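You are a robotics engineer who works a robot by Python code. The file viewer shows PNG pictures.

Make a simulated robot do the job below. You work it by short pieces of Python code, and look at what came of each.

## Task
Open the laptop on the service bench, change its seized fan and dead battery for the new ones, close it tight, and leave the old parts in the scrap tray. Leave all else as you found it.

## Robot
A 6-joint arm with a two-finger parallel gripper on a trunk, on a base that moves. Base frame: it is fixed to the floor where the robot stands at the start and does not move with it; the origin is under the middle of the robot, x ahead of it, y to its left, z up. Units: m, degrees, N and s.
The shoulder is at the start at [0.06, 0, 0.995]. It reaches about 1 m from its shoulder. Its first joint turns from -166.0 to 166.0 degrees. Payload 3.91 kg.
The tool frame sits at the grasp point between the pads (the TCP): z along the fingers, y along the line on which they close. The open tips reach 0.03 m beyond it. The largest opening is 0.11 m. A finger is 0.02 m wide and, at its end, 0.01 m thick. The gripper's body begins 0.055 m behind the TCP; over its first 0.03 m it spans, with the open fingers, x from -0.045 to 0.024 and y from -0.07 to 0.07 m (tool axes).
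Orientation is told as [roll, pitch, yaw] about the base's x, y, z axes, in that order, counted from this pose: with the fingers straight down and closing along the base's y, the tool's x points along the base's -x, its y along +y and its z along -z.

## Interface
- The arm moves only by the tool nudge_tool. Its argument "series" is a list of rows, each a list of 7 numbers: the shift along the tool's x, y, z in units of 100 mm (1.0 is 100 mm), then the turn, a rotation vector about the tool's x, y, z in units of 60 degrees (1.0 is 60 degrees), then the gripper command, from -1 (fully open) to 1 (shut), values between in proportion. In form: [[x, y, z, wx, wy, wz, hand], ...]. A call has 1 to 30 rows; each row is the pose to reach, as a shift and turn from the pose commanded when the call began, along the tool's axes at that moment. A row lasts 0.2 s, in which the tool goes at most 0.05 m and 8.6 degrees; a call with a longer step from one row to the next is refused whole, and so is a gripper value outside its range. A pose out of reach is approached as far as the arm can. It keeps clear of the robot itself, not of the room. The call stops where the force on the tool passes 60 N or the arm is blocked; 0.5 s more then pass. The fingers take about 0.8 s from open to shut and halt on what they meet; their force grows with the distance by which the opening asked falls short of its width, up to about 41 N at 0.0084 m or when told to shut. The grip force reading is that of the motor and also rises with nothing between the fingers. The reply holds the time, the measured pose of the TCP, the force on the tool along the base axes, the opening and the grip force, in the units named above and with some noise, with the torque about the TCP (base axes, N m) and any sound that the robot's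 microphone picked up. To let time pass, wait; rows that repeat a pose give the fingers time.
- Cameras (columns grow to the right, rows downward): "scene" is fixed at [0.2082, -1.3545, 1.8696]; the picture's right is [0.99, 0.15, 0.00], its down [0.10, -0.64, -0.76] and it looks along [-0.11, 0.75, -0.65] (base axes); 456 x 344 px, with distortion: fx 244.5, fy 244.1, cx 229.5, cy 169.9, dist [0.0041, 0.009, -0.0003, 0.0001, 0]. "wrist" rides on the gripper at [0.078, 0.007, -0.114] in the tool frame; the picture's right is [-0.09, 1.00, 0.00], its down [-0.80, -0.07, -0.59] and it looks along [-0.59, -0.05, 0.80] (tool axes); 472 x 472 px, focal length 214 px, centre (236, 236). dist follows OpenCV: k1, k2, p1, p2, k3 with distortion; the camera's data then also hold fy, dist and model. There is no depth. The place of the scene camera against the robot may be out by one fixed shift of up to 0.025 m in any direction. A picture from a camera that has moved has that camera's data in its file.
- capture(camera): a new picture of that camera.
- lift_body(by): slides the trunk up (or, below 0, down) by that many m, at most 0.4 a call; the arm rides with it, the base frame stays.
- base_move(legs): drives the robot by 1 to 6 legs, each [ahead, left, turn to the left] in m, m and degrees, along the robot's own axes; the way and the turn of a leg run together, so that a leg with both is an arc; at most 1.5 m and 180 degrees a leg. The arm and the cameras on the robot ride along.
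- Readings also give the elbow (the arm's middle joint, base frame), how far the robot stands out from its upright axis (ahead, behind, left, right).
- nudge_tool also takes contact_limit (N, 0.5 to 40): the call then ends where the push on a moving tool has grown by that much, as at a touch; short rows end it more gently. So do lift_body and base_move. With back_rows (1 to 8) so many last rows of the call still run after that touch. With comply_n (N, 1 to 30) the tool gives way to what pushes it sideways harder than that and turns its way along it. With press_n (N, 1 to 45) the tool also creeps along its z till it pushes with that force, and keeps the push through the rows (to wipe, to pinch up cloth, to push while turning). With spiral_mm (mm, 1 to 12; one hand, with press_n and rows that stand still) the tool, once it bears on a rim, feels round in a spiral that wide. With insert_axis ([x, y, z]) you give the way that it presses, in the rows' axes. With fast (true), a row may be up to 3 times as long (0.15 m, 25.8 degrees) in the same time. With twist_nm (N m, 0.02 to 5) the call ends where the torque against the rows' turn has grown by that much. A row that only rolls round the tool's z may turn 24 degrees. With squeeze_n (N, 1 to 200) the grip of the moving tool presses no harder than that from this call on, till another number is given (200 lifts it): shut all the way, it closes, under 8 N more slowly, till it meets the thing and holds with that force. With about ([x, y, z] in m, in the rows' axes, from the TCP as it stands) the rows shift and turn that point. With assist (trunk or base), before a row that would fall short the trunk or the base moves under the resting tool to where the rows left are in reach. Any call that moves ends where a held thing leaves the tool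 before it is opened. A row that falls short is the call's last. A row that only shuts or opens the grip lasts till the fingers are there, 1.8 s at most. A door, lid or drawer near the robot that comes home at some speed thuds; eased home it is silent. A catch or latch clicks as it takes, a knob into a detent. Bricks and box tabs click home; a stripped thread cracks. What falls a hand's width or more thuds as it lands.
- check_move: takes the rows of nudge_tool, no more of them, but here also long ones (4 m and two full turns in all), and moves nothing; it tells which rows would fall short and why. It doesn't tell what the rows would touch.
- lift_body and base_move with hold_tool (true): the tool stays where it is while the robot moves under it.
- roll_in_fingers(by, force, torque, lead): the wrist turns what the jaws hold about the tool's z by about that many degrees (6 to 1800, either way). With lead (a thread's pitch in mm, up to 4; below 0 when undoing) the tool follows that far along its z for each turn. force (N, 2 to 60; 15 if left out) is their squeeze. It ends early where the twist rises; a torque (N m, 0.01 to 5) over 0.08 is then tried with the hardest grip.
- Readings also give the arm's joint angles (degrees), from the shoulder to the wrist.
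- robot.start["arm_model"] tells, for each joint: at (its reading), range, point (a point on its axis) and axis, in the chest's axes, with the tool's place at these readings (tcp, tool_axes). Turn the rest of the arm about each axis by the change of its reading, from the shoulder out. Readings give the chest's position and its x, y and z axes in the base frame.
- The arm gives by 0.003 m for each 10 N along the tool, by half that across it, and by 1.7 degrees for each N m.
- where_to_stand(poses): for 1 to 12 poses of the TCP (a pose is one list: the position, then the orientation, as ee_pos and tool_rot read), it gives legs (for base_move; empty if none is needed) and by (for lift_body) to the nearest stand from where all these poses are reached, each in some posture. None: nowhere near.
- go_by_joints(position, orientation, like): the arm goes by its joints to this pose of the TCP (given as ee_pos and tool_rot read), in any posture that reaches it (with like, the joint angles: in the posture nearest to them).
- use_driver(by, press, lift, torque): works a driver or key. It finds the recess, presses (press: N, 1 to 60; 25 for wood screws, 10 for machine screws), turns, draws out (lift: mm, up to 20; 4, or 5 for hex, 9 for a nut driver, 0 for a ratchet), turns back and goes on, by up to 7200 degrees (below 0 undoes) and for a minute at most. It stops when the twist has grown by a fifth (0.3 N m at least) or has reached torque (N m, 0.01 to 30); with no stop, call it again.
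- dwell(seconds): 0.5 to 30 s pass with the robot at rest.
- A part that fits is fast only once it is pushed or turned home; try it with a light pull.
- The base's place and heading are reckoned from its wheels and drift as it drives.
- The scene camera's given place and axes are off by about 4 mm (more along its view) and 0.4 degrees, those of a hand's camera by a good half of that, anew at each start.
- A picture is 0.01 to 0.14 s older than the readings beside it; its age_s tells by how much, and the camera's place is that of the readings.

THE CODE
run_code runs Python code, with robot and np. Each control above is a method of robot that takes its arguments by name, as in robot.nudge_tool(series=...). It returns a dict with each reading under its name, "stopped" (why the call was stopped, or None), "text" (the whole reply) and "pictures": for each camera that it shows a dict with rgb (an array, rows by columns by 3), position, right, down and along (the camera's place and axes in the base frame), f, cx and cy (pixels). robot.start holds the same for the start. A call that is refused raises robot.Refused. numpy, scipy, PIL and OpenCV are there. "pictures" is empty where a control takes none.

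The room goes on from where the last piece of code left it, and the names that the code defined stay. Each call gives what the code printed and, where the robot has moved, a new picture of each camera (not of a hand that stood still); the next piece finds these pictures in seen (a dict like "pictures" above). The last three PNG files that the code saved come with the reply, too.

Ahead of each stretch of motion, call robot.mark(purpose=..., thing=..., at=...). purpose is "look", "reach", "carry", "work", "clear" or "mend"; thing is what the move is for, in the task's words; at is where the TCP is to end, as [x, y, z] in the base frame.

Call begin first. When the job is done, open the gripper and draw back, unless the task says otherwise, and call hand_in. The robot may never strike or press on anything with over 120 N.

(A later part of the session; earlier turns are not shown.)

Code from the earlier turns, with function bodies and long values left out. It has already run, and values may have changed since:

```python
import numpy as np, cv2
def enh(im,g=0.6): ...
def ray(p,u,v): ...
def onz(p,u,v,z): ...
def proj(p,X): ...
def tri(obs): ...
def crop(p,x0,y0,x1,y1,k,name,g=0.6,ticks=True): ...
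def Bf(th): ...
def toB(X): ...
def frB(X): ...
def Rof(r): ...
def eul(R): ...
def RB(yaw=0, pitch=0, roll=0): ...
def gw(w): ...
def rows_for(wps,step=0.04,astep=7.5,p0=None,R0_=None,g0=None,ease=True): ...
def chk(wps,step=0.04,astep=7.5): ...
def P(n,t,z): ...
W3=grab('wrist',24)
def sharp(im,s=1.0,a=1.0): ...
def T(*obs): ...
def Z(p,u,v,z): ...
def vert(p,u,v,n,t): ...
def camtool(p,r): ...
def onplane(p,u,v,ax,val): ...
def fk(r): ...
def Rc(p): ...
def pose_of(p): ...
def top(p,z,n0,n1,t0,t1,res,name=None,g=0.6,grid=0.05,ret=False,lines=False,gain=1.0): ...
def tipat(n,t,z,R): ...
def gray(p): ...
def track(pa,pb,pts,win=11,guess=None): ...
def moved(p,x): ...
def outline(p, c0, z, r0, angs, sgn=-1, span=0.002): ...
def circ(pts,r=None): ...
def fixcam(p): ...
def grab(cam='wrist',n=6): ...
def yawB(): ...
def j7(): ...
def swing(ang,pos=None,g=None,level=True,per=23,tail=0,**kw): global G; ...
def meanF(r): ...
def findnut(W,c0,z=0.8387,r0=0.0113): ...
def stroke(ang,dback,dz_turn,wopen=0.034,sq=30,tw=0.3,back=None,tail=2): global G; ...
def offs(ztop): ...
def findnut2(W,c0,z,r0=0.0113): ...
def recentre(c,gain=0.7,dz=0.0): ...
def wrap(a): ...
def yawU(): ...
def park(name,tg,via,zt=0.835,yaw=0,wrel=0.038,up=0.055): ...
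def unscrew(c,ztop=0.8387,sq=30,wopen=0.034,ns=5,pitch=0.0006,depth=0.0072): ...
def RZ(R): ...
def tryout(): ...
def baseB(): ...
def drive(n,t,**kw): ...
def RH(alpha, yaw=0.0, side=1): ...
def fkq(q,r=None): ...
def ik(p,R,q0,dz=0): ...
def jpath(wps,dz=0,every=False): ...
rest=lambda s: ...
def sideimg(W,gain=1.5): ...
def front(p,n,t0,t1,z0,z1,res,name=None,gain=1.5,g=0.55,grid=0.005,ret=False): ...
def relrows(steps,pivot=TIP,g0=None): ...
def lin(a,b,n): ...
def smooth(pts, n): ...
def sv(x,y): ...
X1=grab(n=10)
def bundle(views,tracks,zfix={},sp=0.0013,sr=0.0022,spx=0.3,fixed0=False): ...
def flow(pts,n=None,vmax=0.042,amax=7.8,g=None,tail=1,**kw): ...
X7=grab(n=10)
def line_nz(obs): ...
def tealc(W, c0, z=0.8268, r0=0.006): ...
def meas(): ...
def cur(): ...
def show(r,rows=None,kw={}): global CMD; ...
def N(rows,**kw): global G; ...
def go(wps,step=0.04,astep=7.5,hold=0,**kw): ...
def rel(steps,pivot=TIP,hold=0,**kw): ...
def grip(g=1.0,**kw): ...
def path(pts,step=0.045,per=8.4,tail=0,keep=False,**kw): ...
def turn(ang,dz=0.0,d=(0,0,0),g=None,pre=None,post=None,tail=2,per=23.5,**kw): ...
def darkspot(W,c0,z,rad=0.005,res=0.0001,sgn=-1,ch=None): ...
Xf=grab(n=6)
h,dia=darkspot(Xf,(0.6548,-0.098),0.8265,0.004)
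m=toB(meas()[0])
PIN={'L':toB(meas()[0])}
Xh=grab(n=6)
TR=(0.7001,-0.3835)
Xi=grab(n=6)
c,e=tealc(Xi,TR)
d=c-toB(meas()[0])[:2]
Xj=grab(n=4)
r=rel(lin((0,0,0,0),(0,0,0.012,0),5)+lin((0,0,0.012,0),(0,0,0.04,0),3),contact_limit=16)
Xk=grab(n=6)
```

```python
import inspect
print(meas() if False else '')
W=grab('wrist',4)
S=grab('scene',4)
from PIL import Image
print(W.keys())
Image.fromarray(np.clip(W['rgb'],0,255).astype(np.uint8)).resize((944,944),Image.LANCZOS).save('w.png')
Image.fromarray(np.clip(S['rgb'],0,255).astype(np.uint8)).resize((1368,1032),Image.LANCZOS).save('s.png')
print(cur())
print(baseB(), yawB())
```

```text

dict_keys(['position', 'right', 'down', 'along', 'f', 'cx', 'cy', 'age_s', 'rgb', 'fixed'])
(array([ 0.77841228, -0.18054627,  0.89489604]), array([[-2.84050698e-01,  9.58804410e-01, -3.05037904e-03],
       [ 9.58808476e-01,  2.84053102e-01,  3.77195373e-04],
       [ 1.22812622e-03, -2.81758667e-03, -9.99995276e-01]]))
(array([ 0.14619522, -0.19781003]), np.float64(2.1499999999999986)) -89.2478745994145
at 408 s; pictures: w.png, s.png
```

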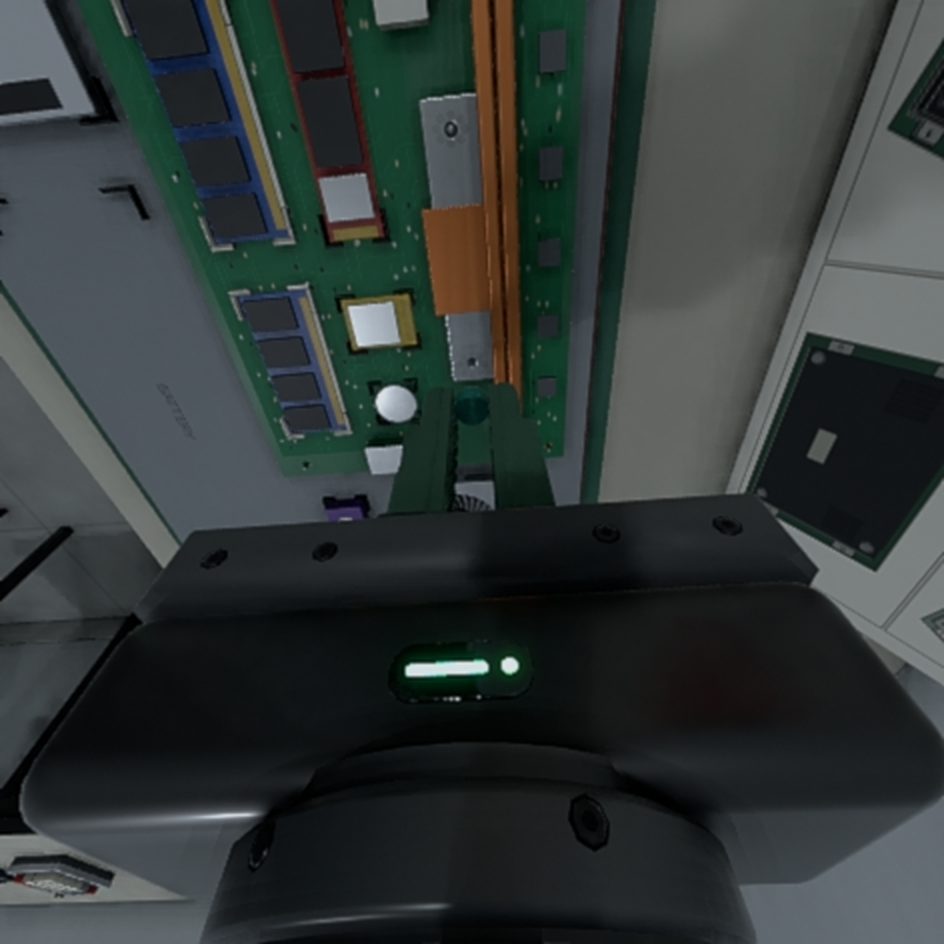

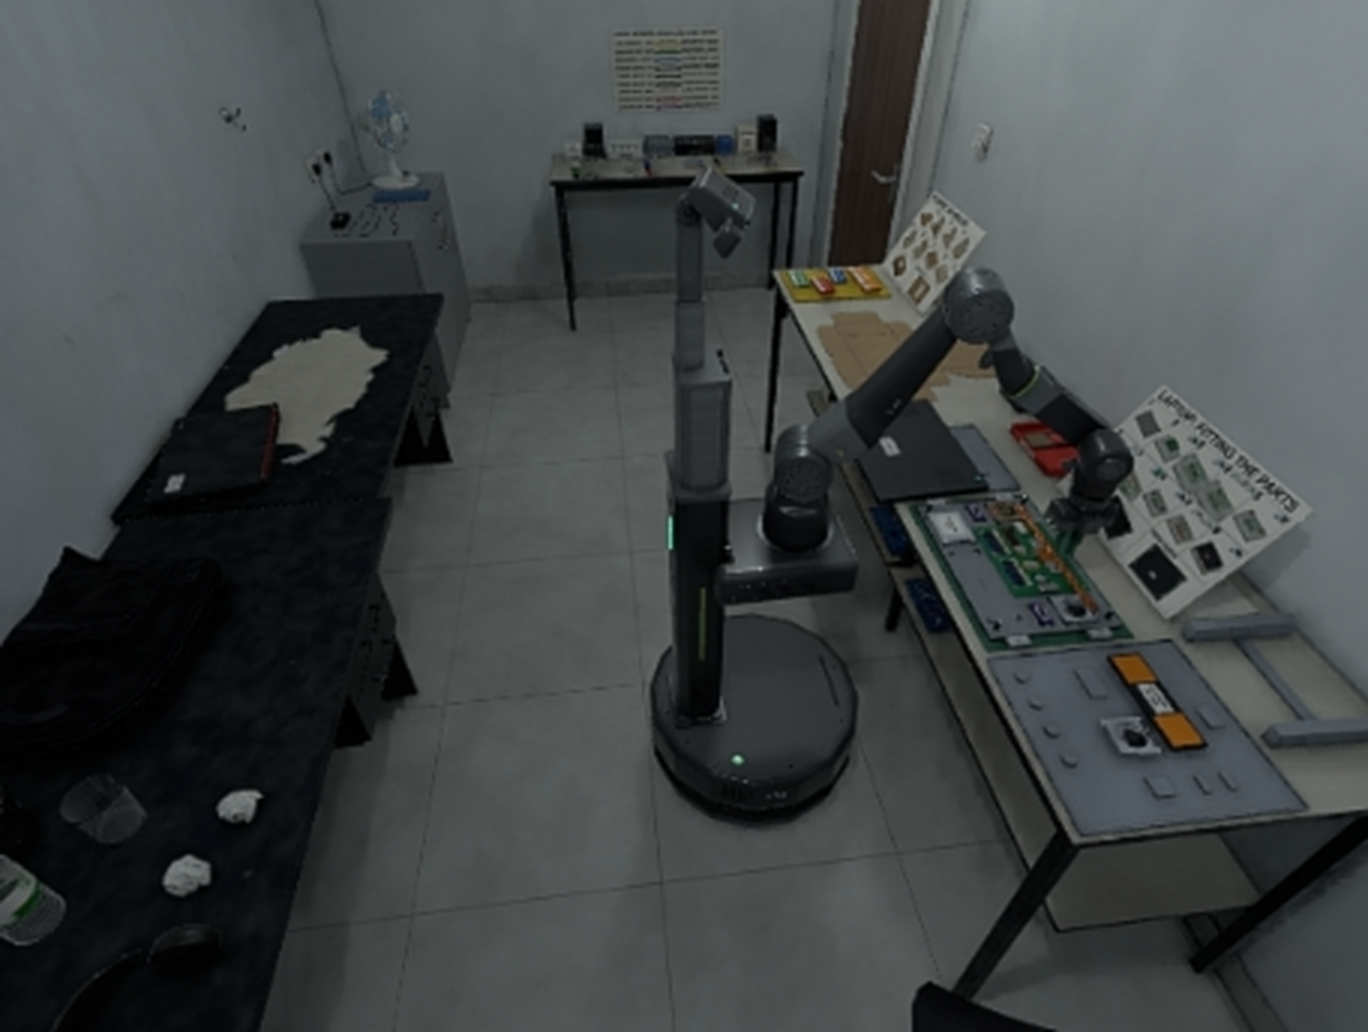

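```python
W=grab('wrist',10)
crop(W,205,160,265,225,14,'a.png')
crop(W,195,35,255,95,14,'b.png')
top(W,0.8175,0.66,0.86,-0.52,-0.15,0.0004,'c.png',grid=0.02,gain=1.3)
```

```text
at 408 s; pictures: a.png, b.png, c.png
```

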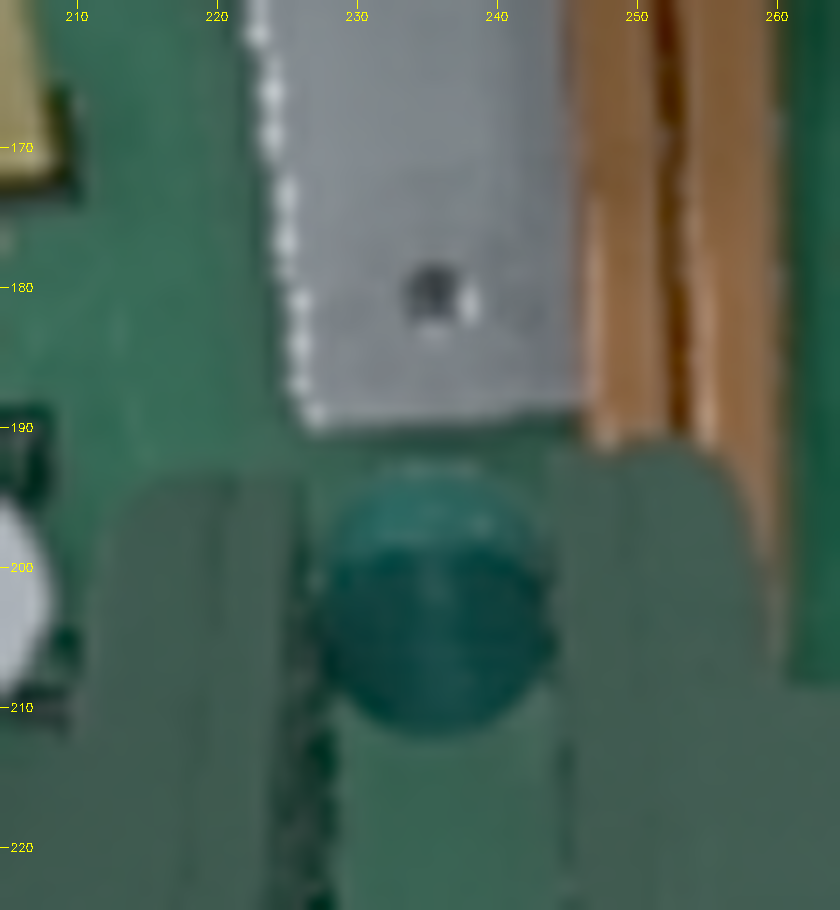

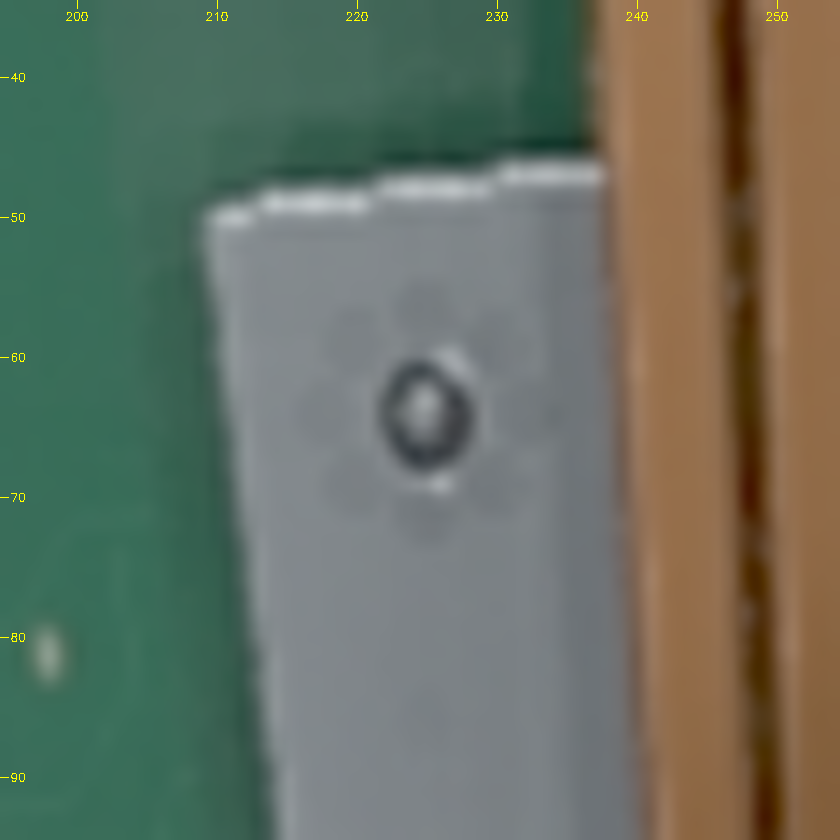

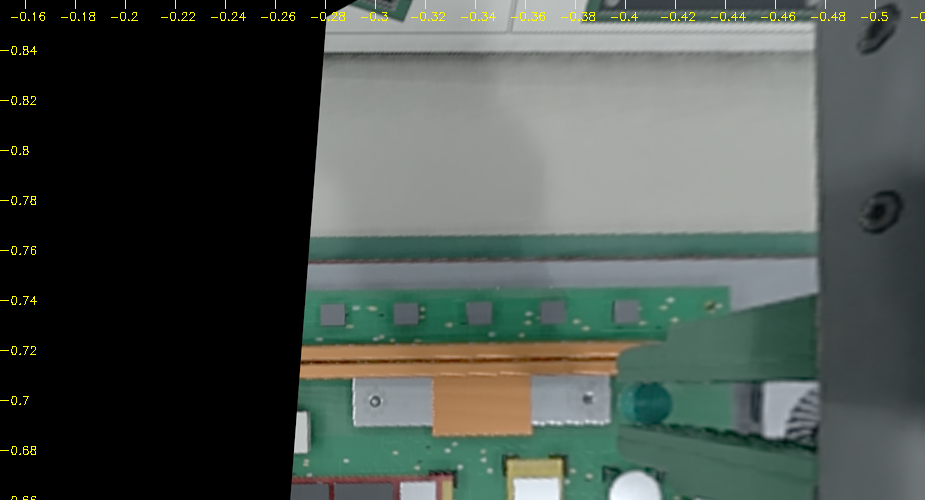

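```python
pics={k:v for k,v in list(globals().items()) if isinstance(v,dict) and 'rgb' in v and 'position' in v}
for k,v in pics.items():
    print(k,np.round(toB(np.array(v['position'])),3),np.round(toB(np.array(v['along'])),2), end=' | ')
import cv2
def sheet(keys,name,sz=236,cols=6):
    rows=(len(keys)+cols-1)//cols
    im=np.zeros((rows*sz,cols*sz,3),np.uint8)
    for i,k in enumerate(keys):
        a=np.clip(255*(np.clip(pics[k]['rgb'],0,255)/255)**0.7,0,255).astype(np.uint8)
        a=cv2.resize(a,(sz,sz),interpolation=cv2.INTER_AREA); a=np.ascontiguousarray(a)
        cv2.putText(a,k,(3,14),cv2.FONT_HERSHEY_SIMPLEX,0.5,(255,255,0),1)
        im[(i//cols)*sz:(i//cols+1)*sz,(i%cols)*sz:(i%cols+1)*sz]=a
    Image.fromarray(im).save(name)
ks=[k for k in pics if pics[k]['rgb'].shape[0]==472]
sheet(ks[:30],'a.png'); sheet(ks[30:60],'b.png'); 
if len(ks)>60: sheet(ks[60:],'c.png')
```

```text
S0 [-0.167 -1.36   1.87 ] [ 0.09  0.75 -0.65] | W0 [0.286 0.345 1.063] [ 0.56 -0.21 -0.8 ] | W1 [0.274 0.017 1.063] [ 0.59 -0.04 -0.8 ] | W2 [ 0.572 -0.353  1.152] [ 0.59 -0.06 -0.81] | W3 [ 0.641 -0.343  1.067] [ 1.   -0.05 -0.08] | W4 [ 0.379 -0.602  0.962] [ 0.77  0.38 -0.52] | W5 [ 0.448 -0.554  0.995] [ 0.54  0.25 -0.81] | C [ 0.076 -0.015 -0.113] [-0.58  0.11  0.81] | W6 [ 0.451 -0.551  0.976] [ 0.54  0.25 -0.81] | W7 [ 0.451 -0.552  0.976] [ 0.53  0.25 -0.81] | W8 [ 0.487 -0.59   0.975] [ 0.25  0.55 -0.8 ] | W9 [ 0.581 -0.563  0.976] [-0.49  0.34 -0.8 ] | W10 [ 0.582 -0.564  0.977] [-0.49  0.34 -0.8 ] | W11 [ 0.457 -0.57   0.977] [ 0.46  0.38 -0.8 ] | W12 [ 0.459 -0.573  0.978] [ 0.45  0.4  -0.8 ] | W12c [ 0.458 -0.573  0.98 ] [ 0.45  0.4  -0.8 ] | W [ 0.706 -0.308  1.008] [-0.04 -0.59 -0.81] | Wa [ 0.594 -0.516  0.979] [-0.59 -0.03 -0.81] | Wb [ 0.58  -0.564  0.978] [-0.48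  0.35 -0.8 ] | Wc [ 0.58  -0.566  1.015] [-0.48  0.35 -0.81] | Wd [ 0.443 -0.619  0.947] [ 0.59 -0.05 -0.8 ] | W2f [ 0.574 -0.353  1.152] [ 0.59 -0.06 -0.81] | We [ 0.818 -0.506  0.996] [-0.59 -0.07 -0.8 ] | Wf [ 0.8   -0.556  0.98 ] [-0.5   0.31 -0.81] | Wg [ 0.804 -0.557  1.009] [-0.51  0.31 -0.81] | Wh [ 0.443 -0.673  1.006] [ 0.59 -0.05 -0.81] | Wi [ 0.79  -0.13   0.995] [-0.45 -0.39 -0.8 ] | Wj [ 0.813 -0.174  1.008] [-0.6  -0.01 -0.8 ] | Wk [ 0.558 -0.115  1.001] [-0.34 -0.48 -0.8 ] | Wl [ 0.59  -0.154  1.008] [-0.56 -0.18 -0.81] | Wm [ 0.445 -0.784  1.027] [ 0.59 -0.05 -0.81] | Wn [ 0.273 -0.423  0.922] [ 0.79  0.59 -0.16] | Wo [ 0.344 -0.42   0.832] [ 0.8   0.6  -0.03] | Wp [ 0.378 -0.415  0.913] [ 0.6   0.6  -0.53] | Wq [ 0.361 -0.415  0.908] [ 0.72  0.59 -0.35] | Wr [ 0.382 -0.415  0.864] [ 0.8   0.6  -0.06] | Ws_ [ 0.356 -0.417  0.871] [ 0.79  0.6  -0.11] | S [-0.167 -1.36   1.87 ] [ 0.09  0.75 -0.65] | Wg0 [ 0.382 -0.416  0.864] [ 0.8   0.6  -0.06] | Wg1 [ 0.383 -0.416  0.882] [ 0.8   0.6  -0.06] | Wg2 [ 0.381 -0.416  0.899] [0.8  0.6  0.05] | Wg3 [ 0.308 -0.002  0.817] [0.79 0.6  0.09] | Wg4 [ 0.305 -0.002  0.804] [0.79 0.6  0.09] | Wg5 [ 0.297 -0.002  0.792] [0.79 0.6  0.1 ] | Wg6 [ 0.243 -0.001  0.791] [0.8  0.6  0.09] | Sg [-0.167 -1.36   1.87 ] [ 0.09  0.75 -0.65] | X1 [ 0.568 -0.331  1.097] [ 0.59 -0.05 -0.81] | X2 [ 0.54  -0.492  0.997] [ 0.04  0.59 -0.8 ] | X3 [ 0.538 -0.5    0.955] [ 0.05  0.59 -0.8 ] | XB [ 0.538 -0.501  0.955] [ 0.04  0.6  -0.8 ] | X4 [ 0.539 -0.5    0.985] [ 0.04  0.59 -0.8 ] | X5 [0.852 0.071 0.982] [ 0.59 -0.04 -0.8 ] | X6 [0.841 0.073 1.006] [ 0.59 -0.04 -0.8 ] | X7 [ 0.704 -0.217  0.988] [-0.05 -0.59 -0.8 ] | X8 [ 0.705 -0.226  0.966] [-0.05 -0.59 -0.8 ] | X9 [ 0.775 -0.282  0.967] [-0.58 -0.11 -0.8 ] | X10 [ 0.766 -0.333  0.968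] [-0.53  0.28 -0.8 ] | X11 [ 0.775 -0.282  0.968] [-0.58 -0.11 -0.8 ] | Xa [ 0.775 -0.285  0.968] [-0.58 -0.11 -0.81] | Xb [ 0.743 -0.235  0.968] [-0.34 -0.49 -0.8 ] | Xc [ 0.743 -0.233  0.979] [-0.33 -0.49 -0.81] | Xd [ 0.743 -0.234  1.01 ] [-0.33 -0.49 -0.81] | Xe [ 0.662 -0.024  1.01 ] [-0.05 -0.59 -0.8 ] | Xf [ 0.66  -0.021  0.996] [-0.05 -0.59 -0.8 ] | Xg [ 0.662 -0.021  0.978] [-0.05 -0.59 -0.8 ] | Xh [ 0.662 -0.023  1.005] [-0.05 -0.59 -0.8 ] | Xi [ 0.708 -0.308  0.979] [-0.05 -0.59 -0.8 ] | Xj [ 0.706 -0.309  0.967] [-0.05 -0.59 -0.8 ] | Xk [ 0.706 -0.308  1.008] [-0.04 -0.59 -0.81] |
at 408 s; pictures: a.png, b.png, c.png
```

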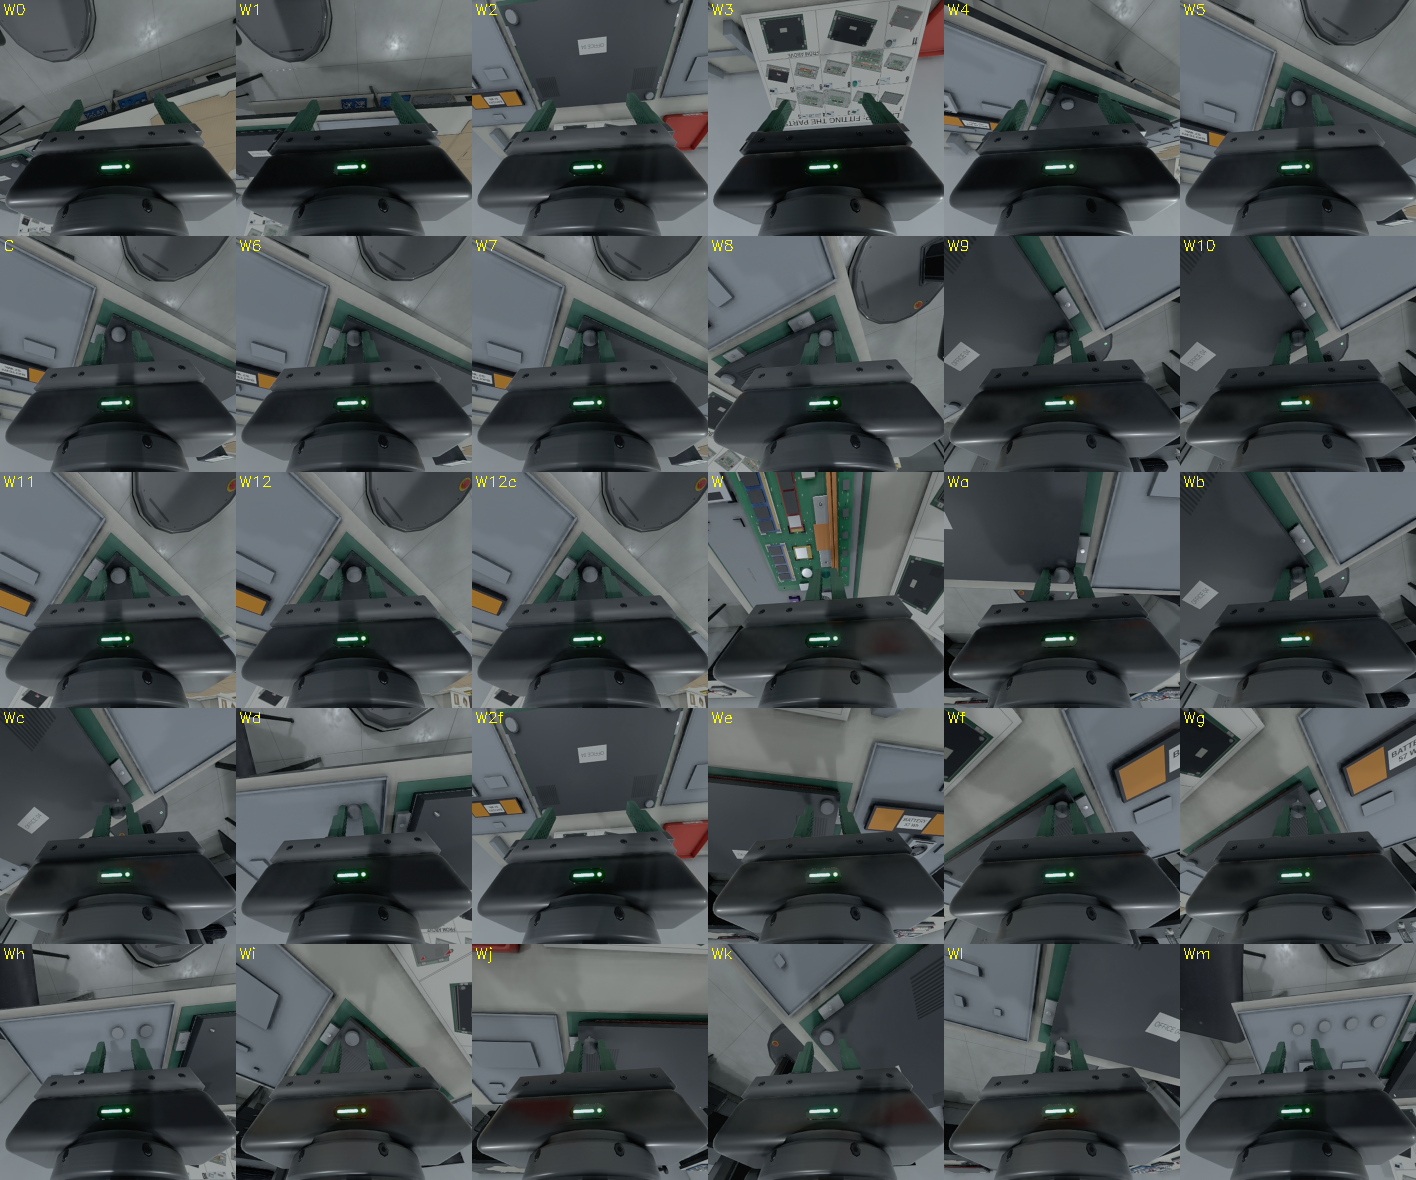

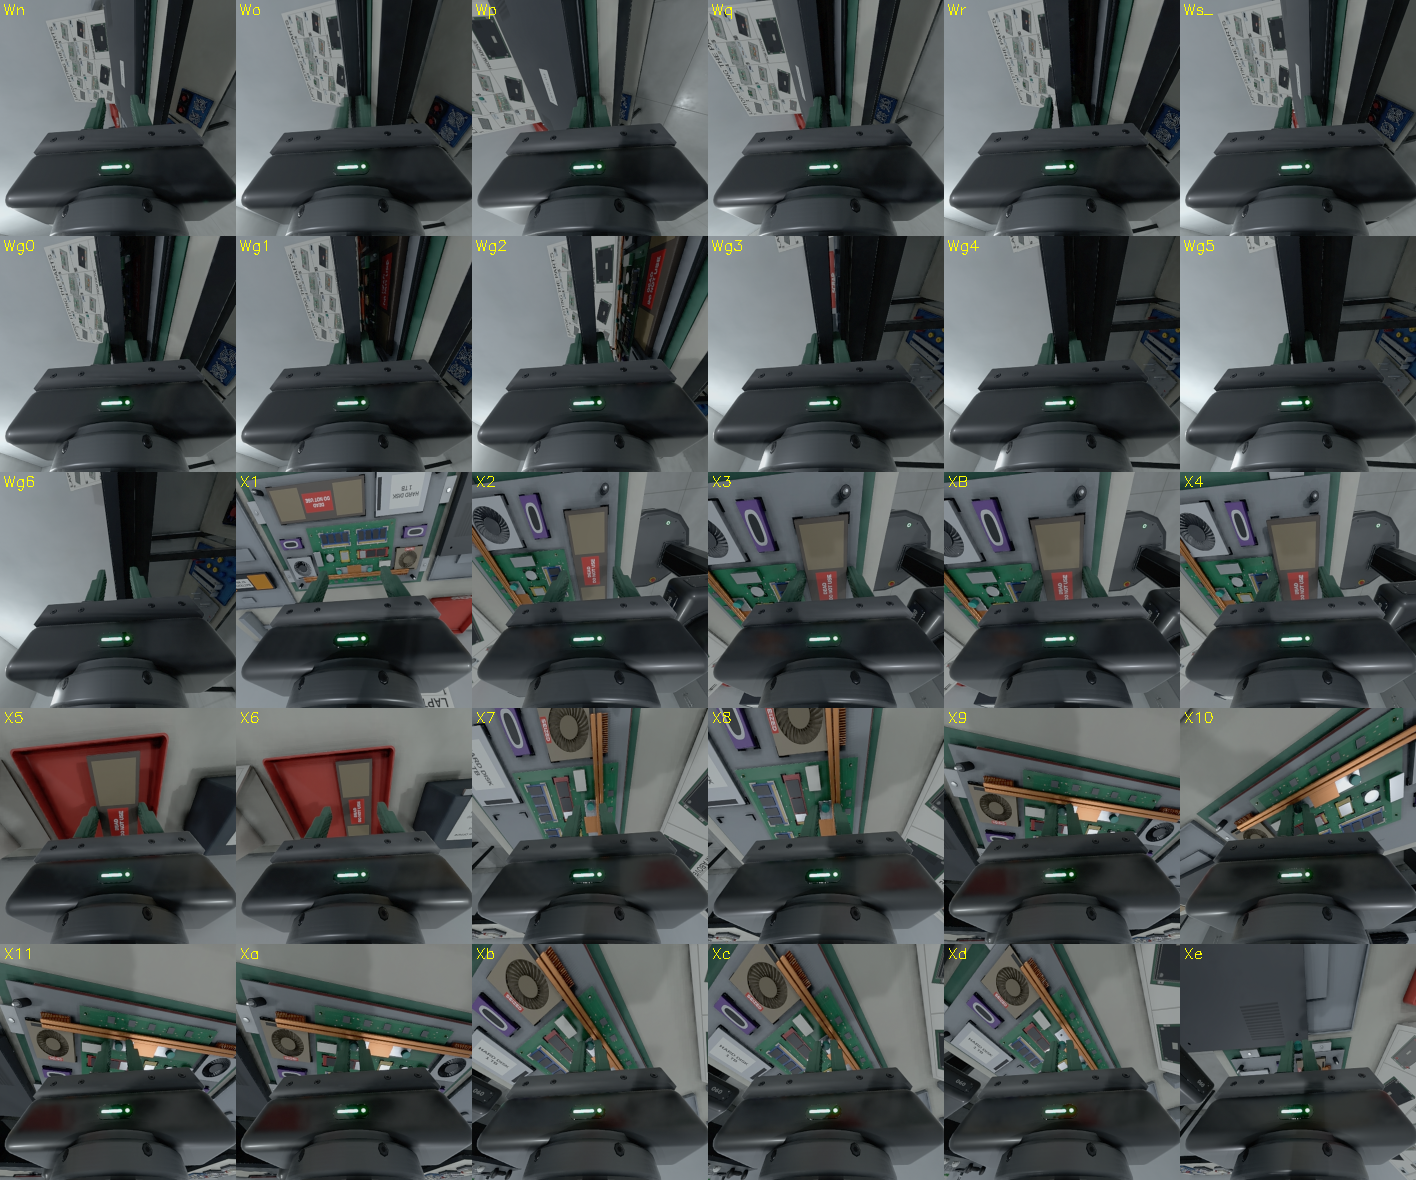

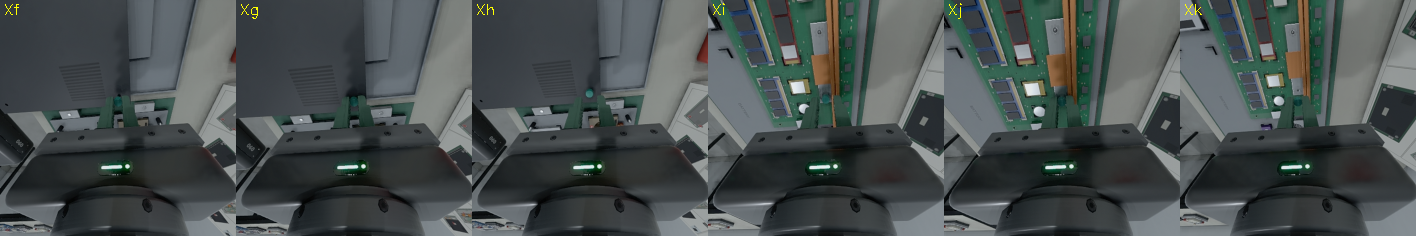

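```python
a=np.clip(255*(np.clip(W3['rgb'],0,255)/255)**0.8,0,255).astype(np.uint8)[0:265,50:430][::-1,::-1]
Image.fromarray(a).resize((380*4,265*4),Image.LANCZOS).save('a.png')
top(X1,0.818,0.48,0.80,-0.56,-0.12,0.0004,'b.png',grid=0.02,gain=1.2)
top(X7,0.819,0.63,0.76,-0.30,-0.14,0.00015,'c.png',grid=0.01,gain=1.2)
```

```text
at 408 s; pictures: a.png, b.png, c.png
```

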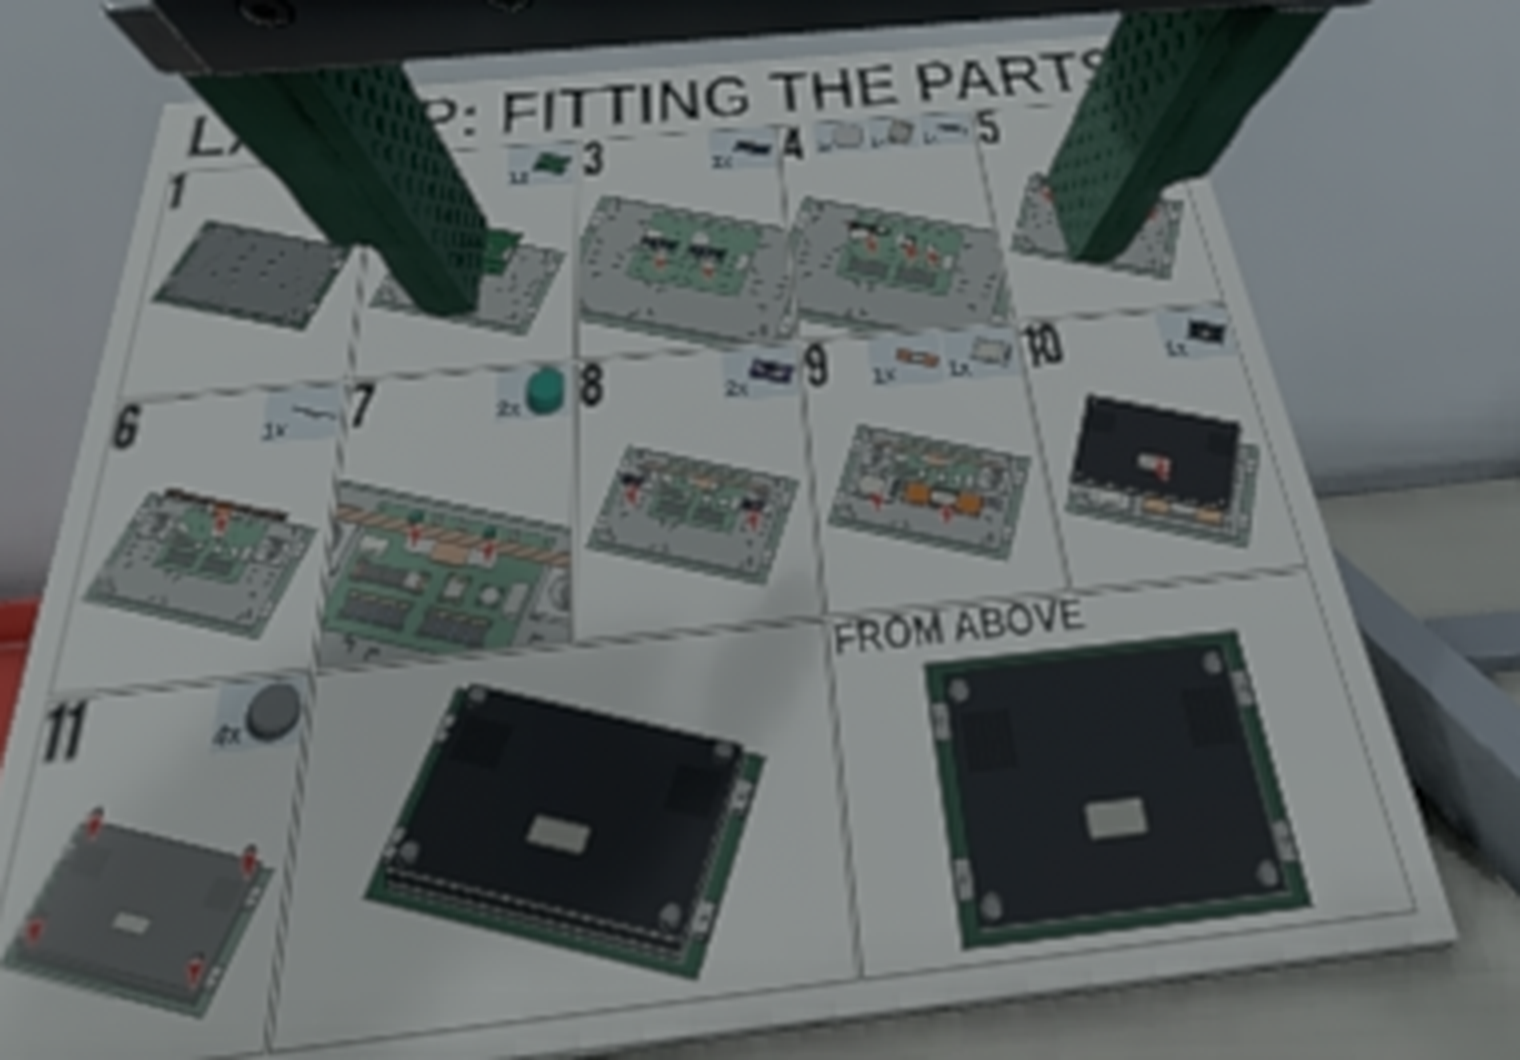

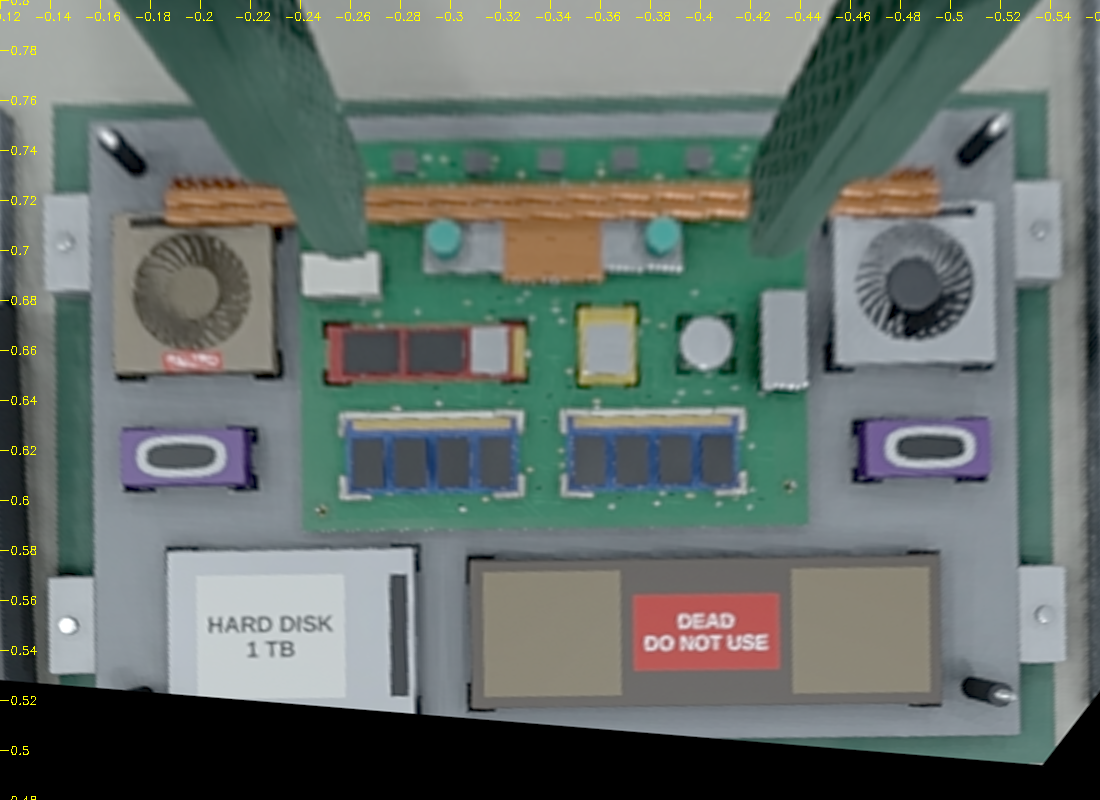

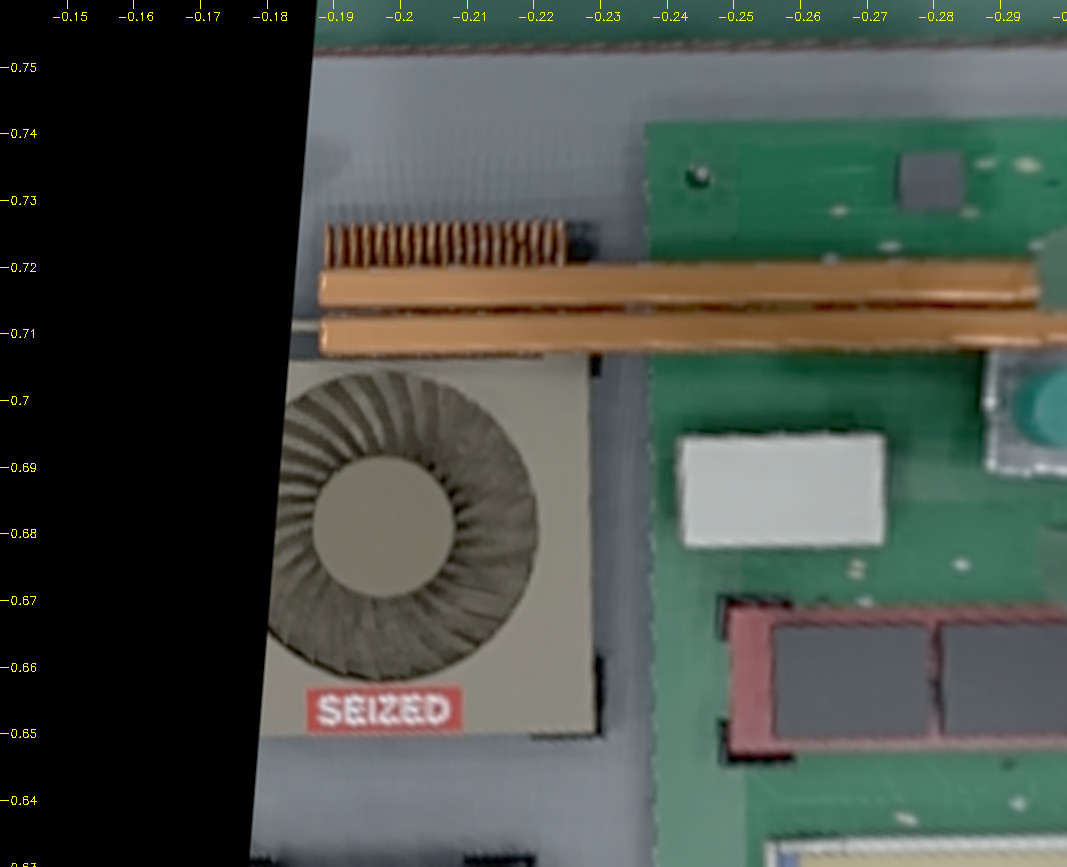

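```python
robot.mark(purpose='carry',thing='right heat-pipe cap',at=list(P(0.80,-0.528,0.8365)))
r=flow([((0.785,-0.505,0.888),-89.3),((0.80,-0.528,0.846),-89.3)],tail=1)
p0=cur()[0]
r=path([(P(0.80,-0.528,0.8335),0,None,0.0025)],contact_limit=2.5)
print(r['stopped'],meanF(r))
Y1=grab('wrist',6)
crop(Y1,170,130,300,260,7,'a.png')
```

```text
t 410.1 B [ 0.8024 -0.5283  0.846 ] rotB [0.1, 0.0, -89.2] F [0.3 0.6 0.2] T [-0.01  0.    0.  ] w 0.0118 gf 40.8 stop 
      off the commanded pose by [ 2.4 -0.3 -0. ] mm
t 411.5 B [ 0.7994 -0.5276  0.8332] rotB [0.1, 0.2, -89.2] F [-0.4  0.1 -0.5] T [-0.   -0.01  0.02] w 0.0118 gf 41.7 stop 
None [-0.38498209  0.10857618 -0.5       ]
at 412 s; pictures: scene, wrist, a.png
```

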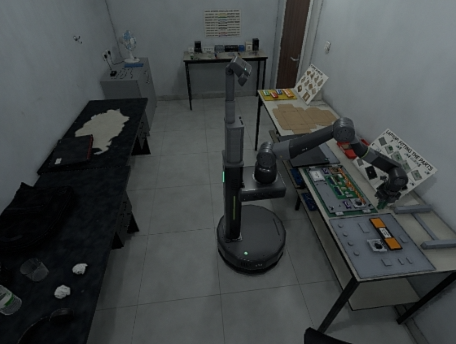

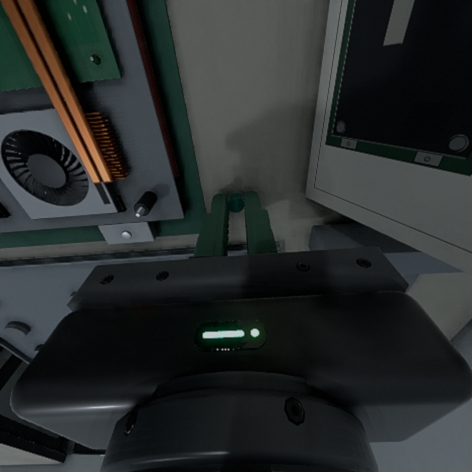

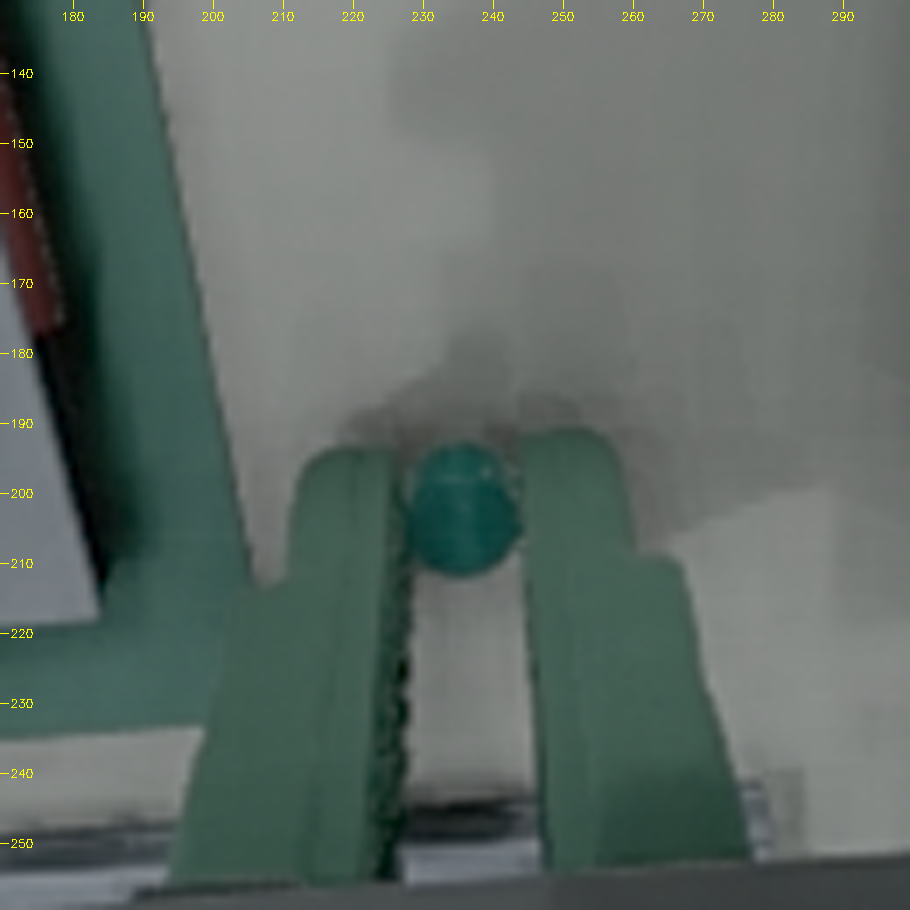

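```python
p0=cur()[0]
r=path([(p0+[0,0,-0.006],0,None,0.001)],contact_limit=2.0)
print(r['stopped'],meanF(r))
Y2=grab('wrist',6)
crop(Y2,170,130,300,260,7,'a.png')
```

```text
t 412.5 B [ 0.7997 -0.5279  0.8348] rotB [-0.0, 0.1, -89.3] F [0.1 0.1 1.1] T [-0.02 -0.01  0.01] w 0.0118 gf 40.9 stop stopped in row 2: the force on the tool changed by as much a
stopped in row 2: the force on the tool changed by as much as was asked; the commanded pose now lies on the row's line, as far along as the tool got [0.12338957 0.06910148 1.1       ]
at 412 s; pictures: scene, wrist, a.png
```

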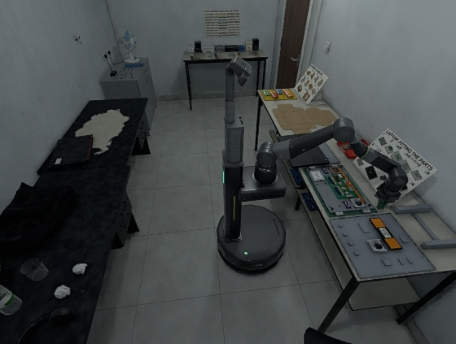

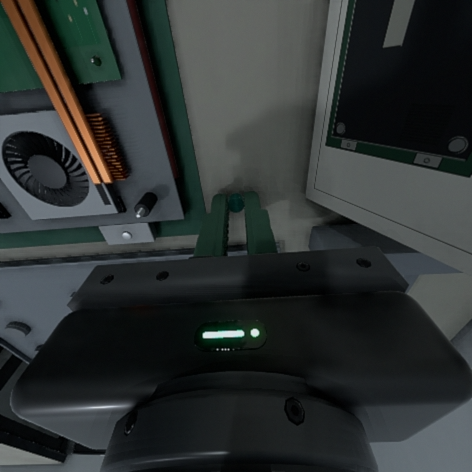

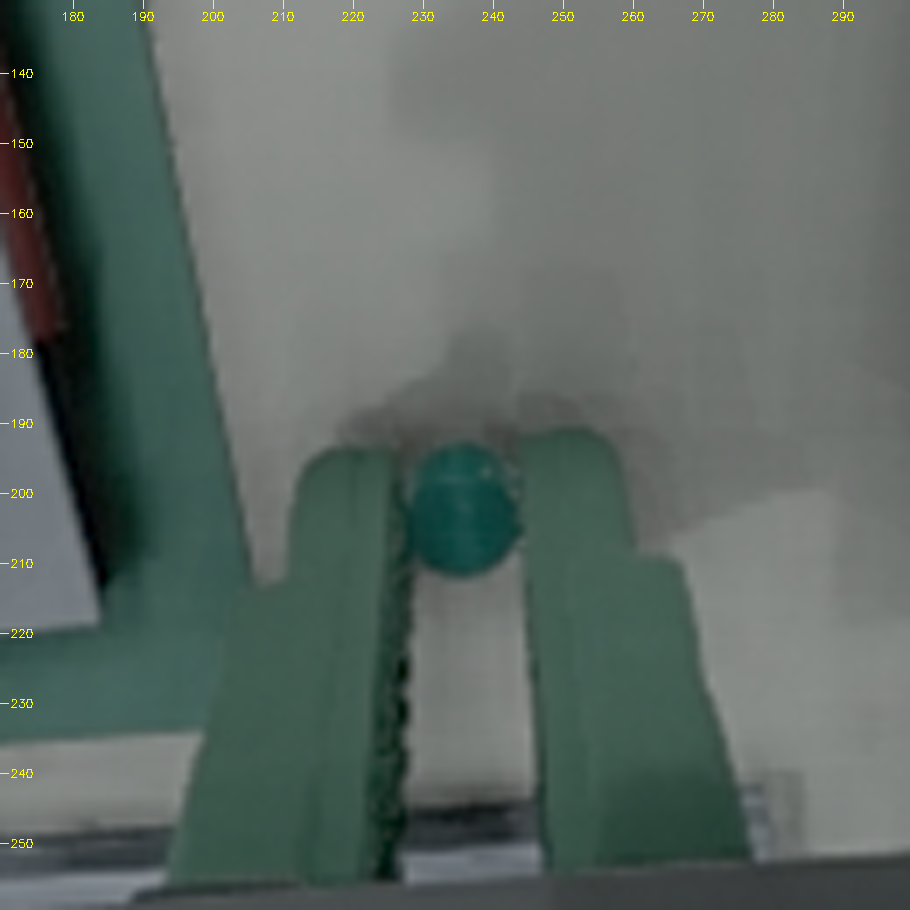

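```python
PIN['R']=cur(); print(toB(PIN['R'][0]))
robot.mark(purpose='clear',thing='right heat-pipe cap',at=list(P(0.80,-0.528,0.865)))
p0=cur()[0]
r=path([(p0+[0,0,0.0003],0,gw(0.028),0.01),(p0+[0,0,0.0006],0,gw(0.028),0.01),(p0+[0,0,0.001],0,gw(0.028),0.01),(p0+[0,0,0.024],0,gw(0.028),0.012)])
Y3=grab('wrist',4)
robot.mark(purpose='reach',thing='heat pipe',at=list(P(0.7155,-0.341,0.852)))
r=flow([((0.77,-0.46,0.885),-89.3),((0.7155,-0.341,0.875),-89.2)],tail=2)
Y4=grab('wrist',8)
crop(Y3,170,130,300,260,6,'a.png')
top(Y4,0.823,0.66,0.76,-0.42,-0.22,0.0002,'b.png',grid=0.01,gain=1.2)
crop(Y1,0,0,170,260,5,'c.png')
```

```text
[ 0.79970954 -0.52788889  0.8347852 ]
t 413.9 B [ 0.8009 -0.5276  0.8595] rotB [0.0, 0.1, -89.2] F [0.5 0.5 0.3] T [ 0.01 -0.    0.  ] w 0.0277 gf 0.1 stop 
t 415.8 B [ 0.7151 -0.3419  0.8783] rotB [0.2, -0.1, -89.3] F [0.2 0.1 0.2] T [-0.01  0.02 -0.08] w 0.0277 gf 0.0 stop 
      off the commanded pose by [-0.4 -0.9  3.3] mm
at 416 s; pictures: scene, wrist, a.png, b.png, c.png
```

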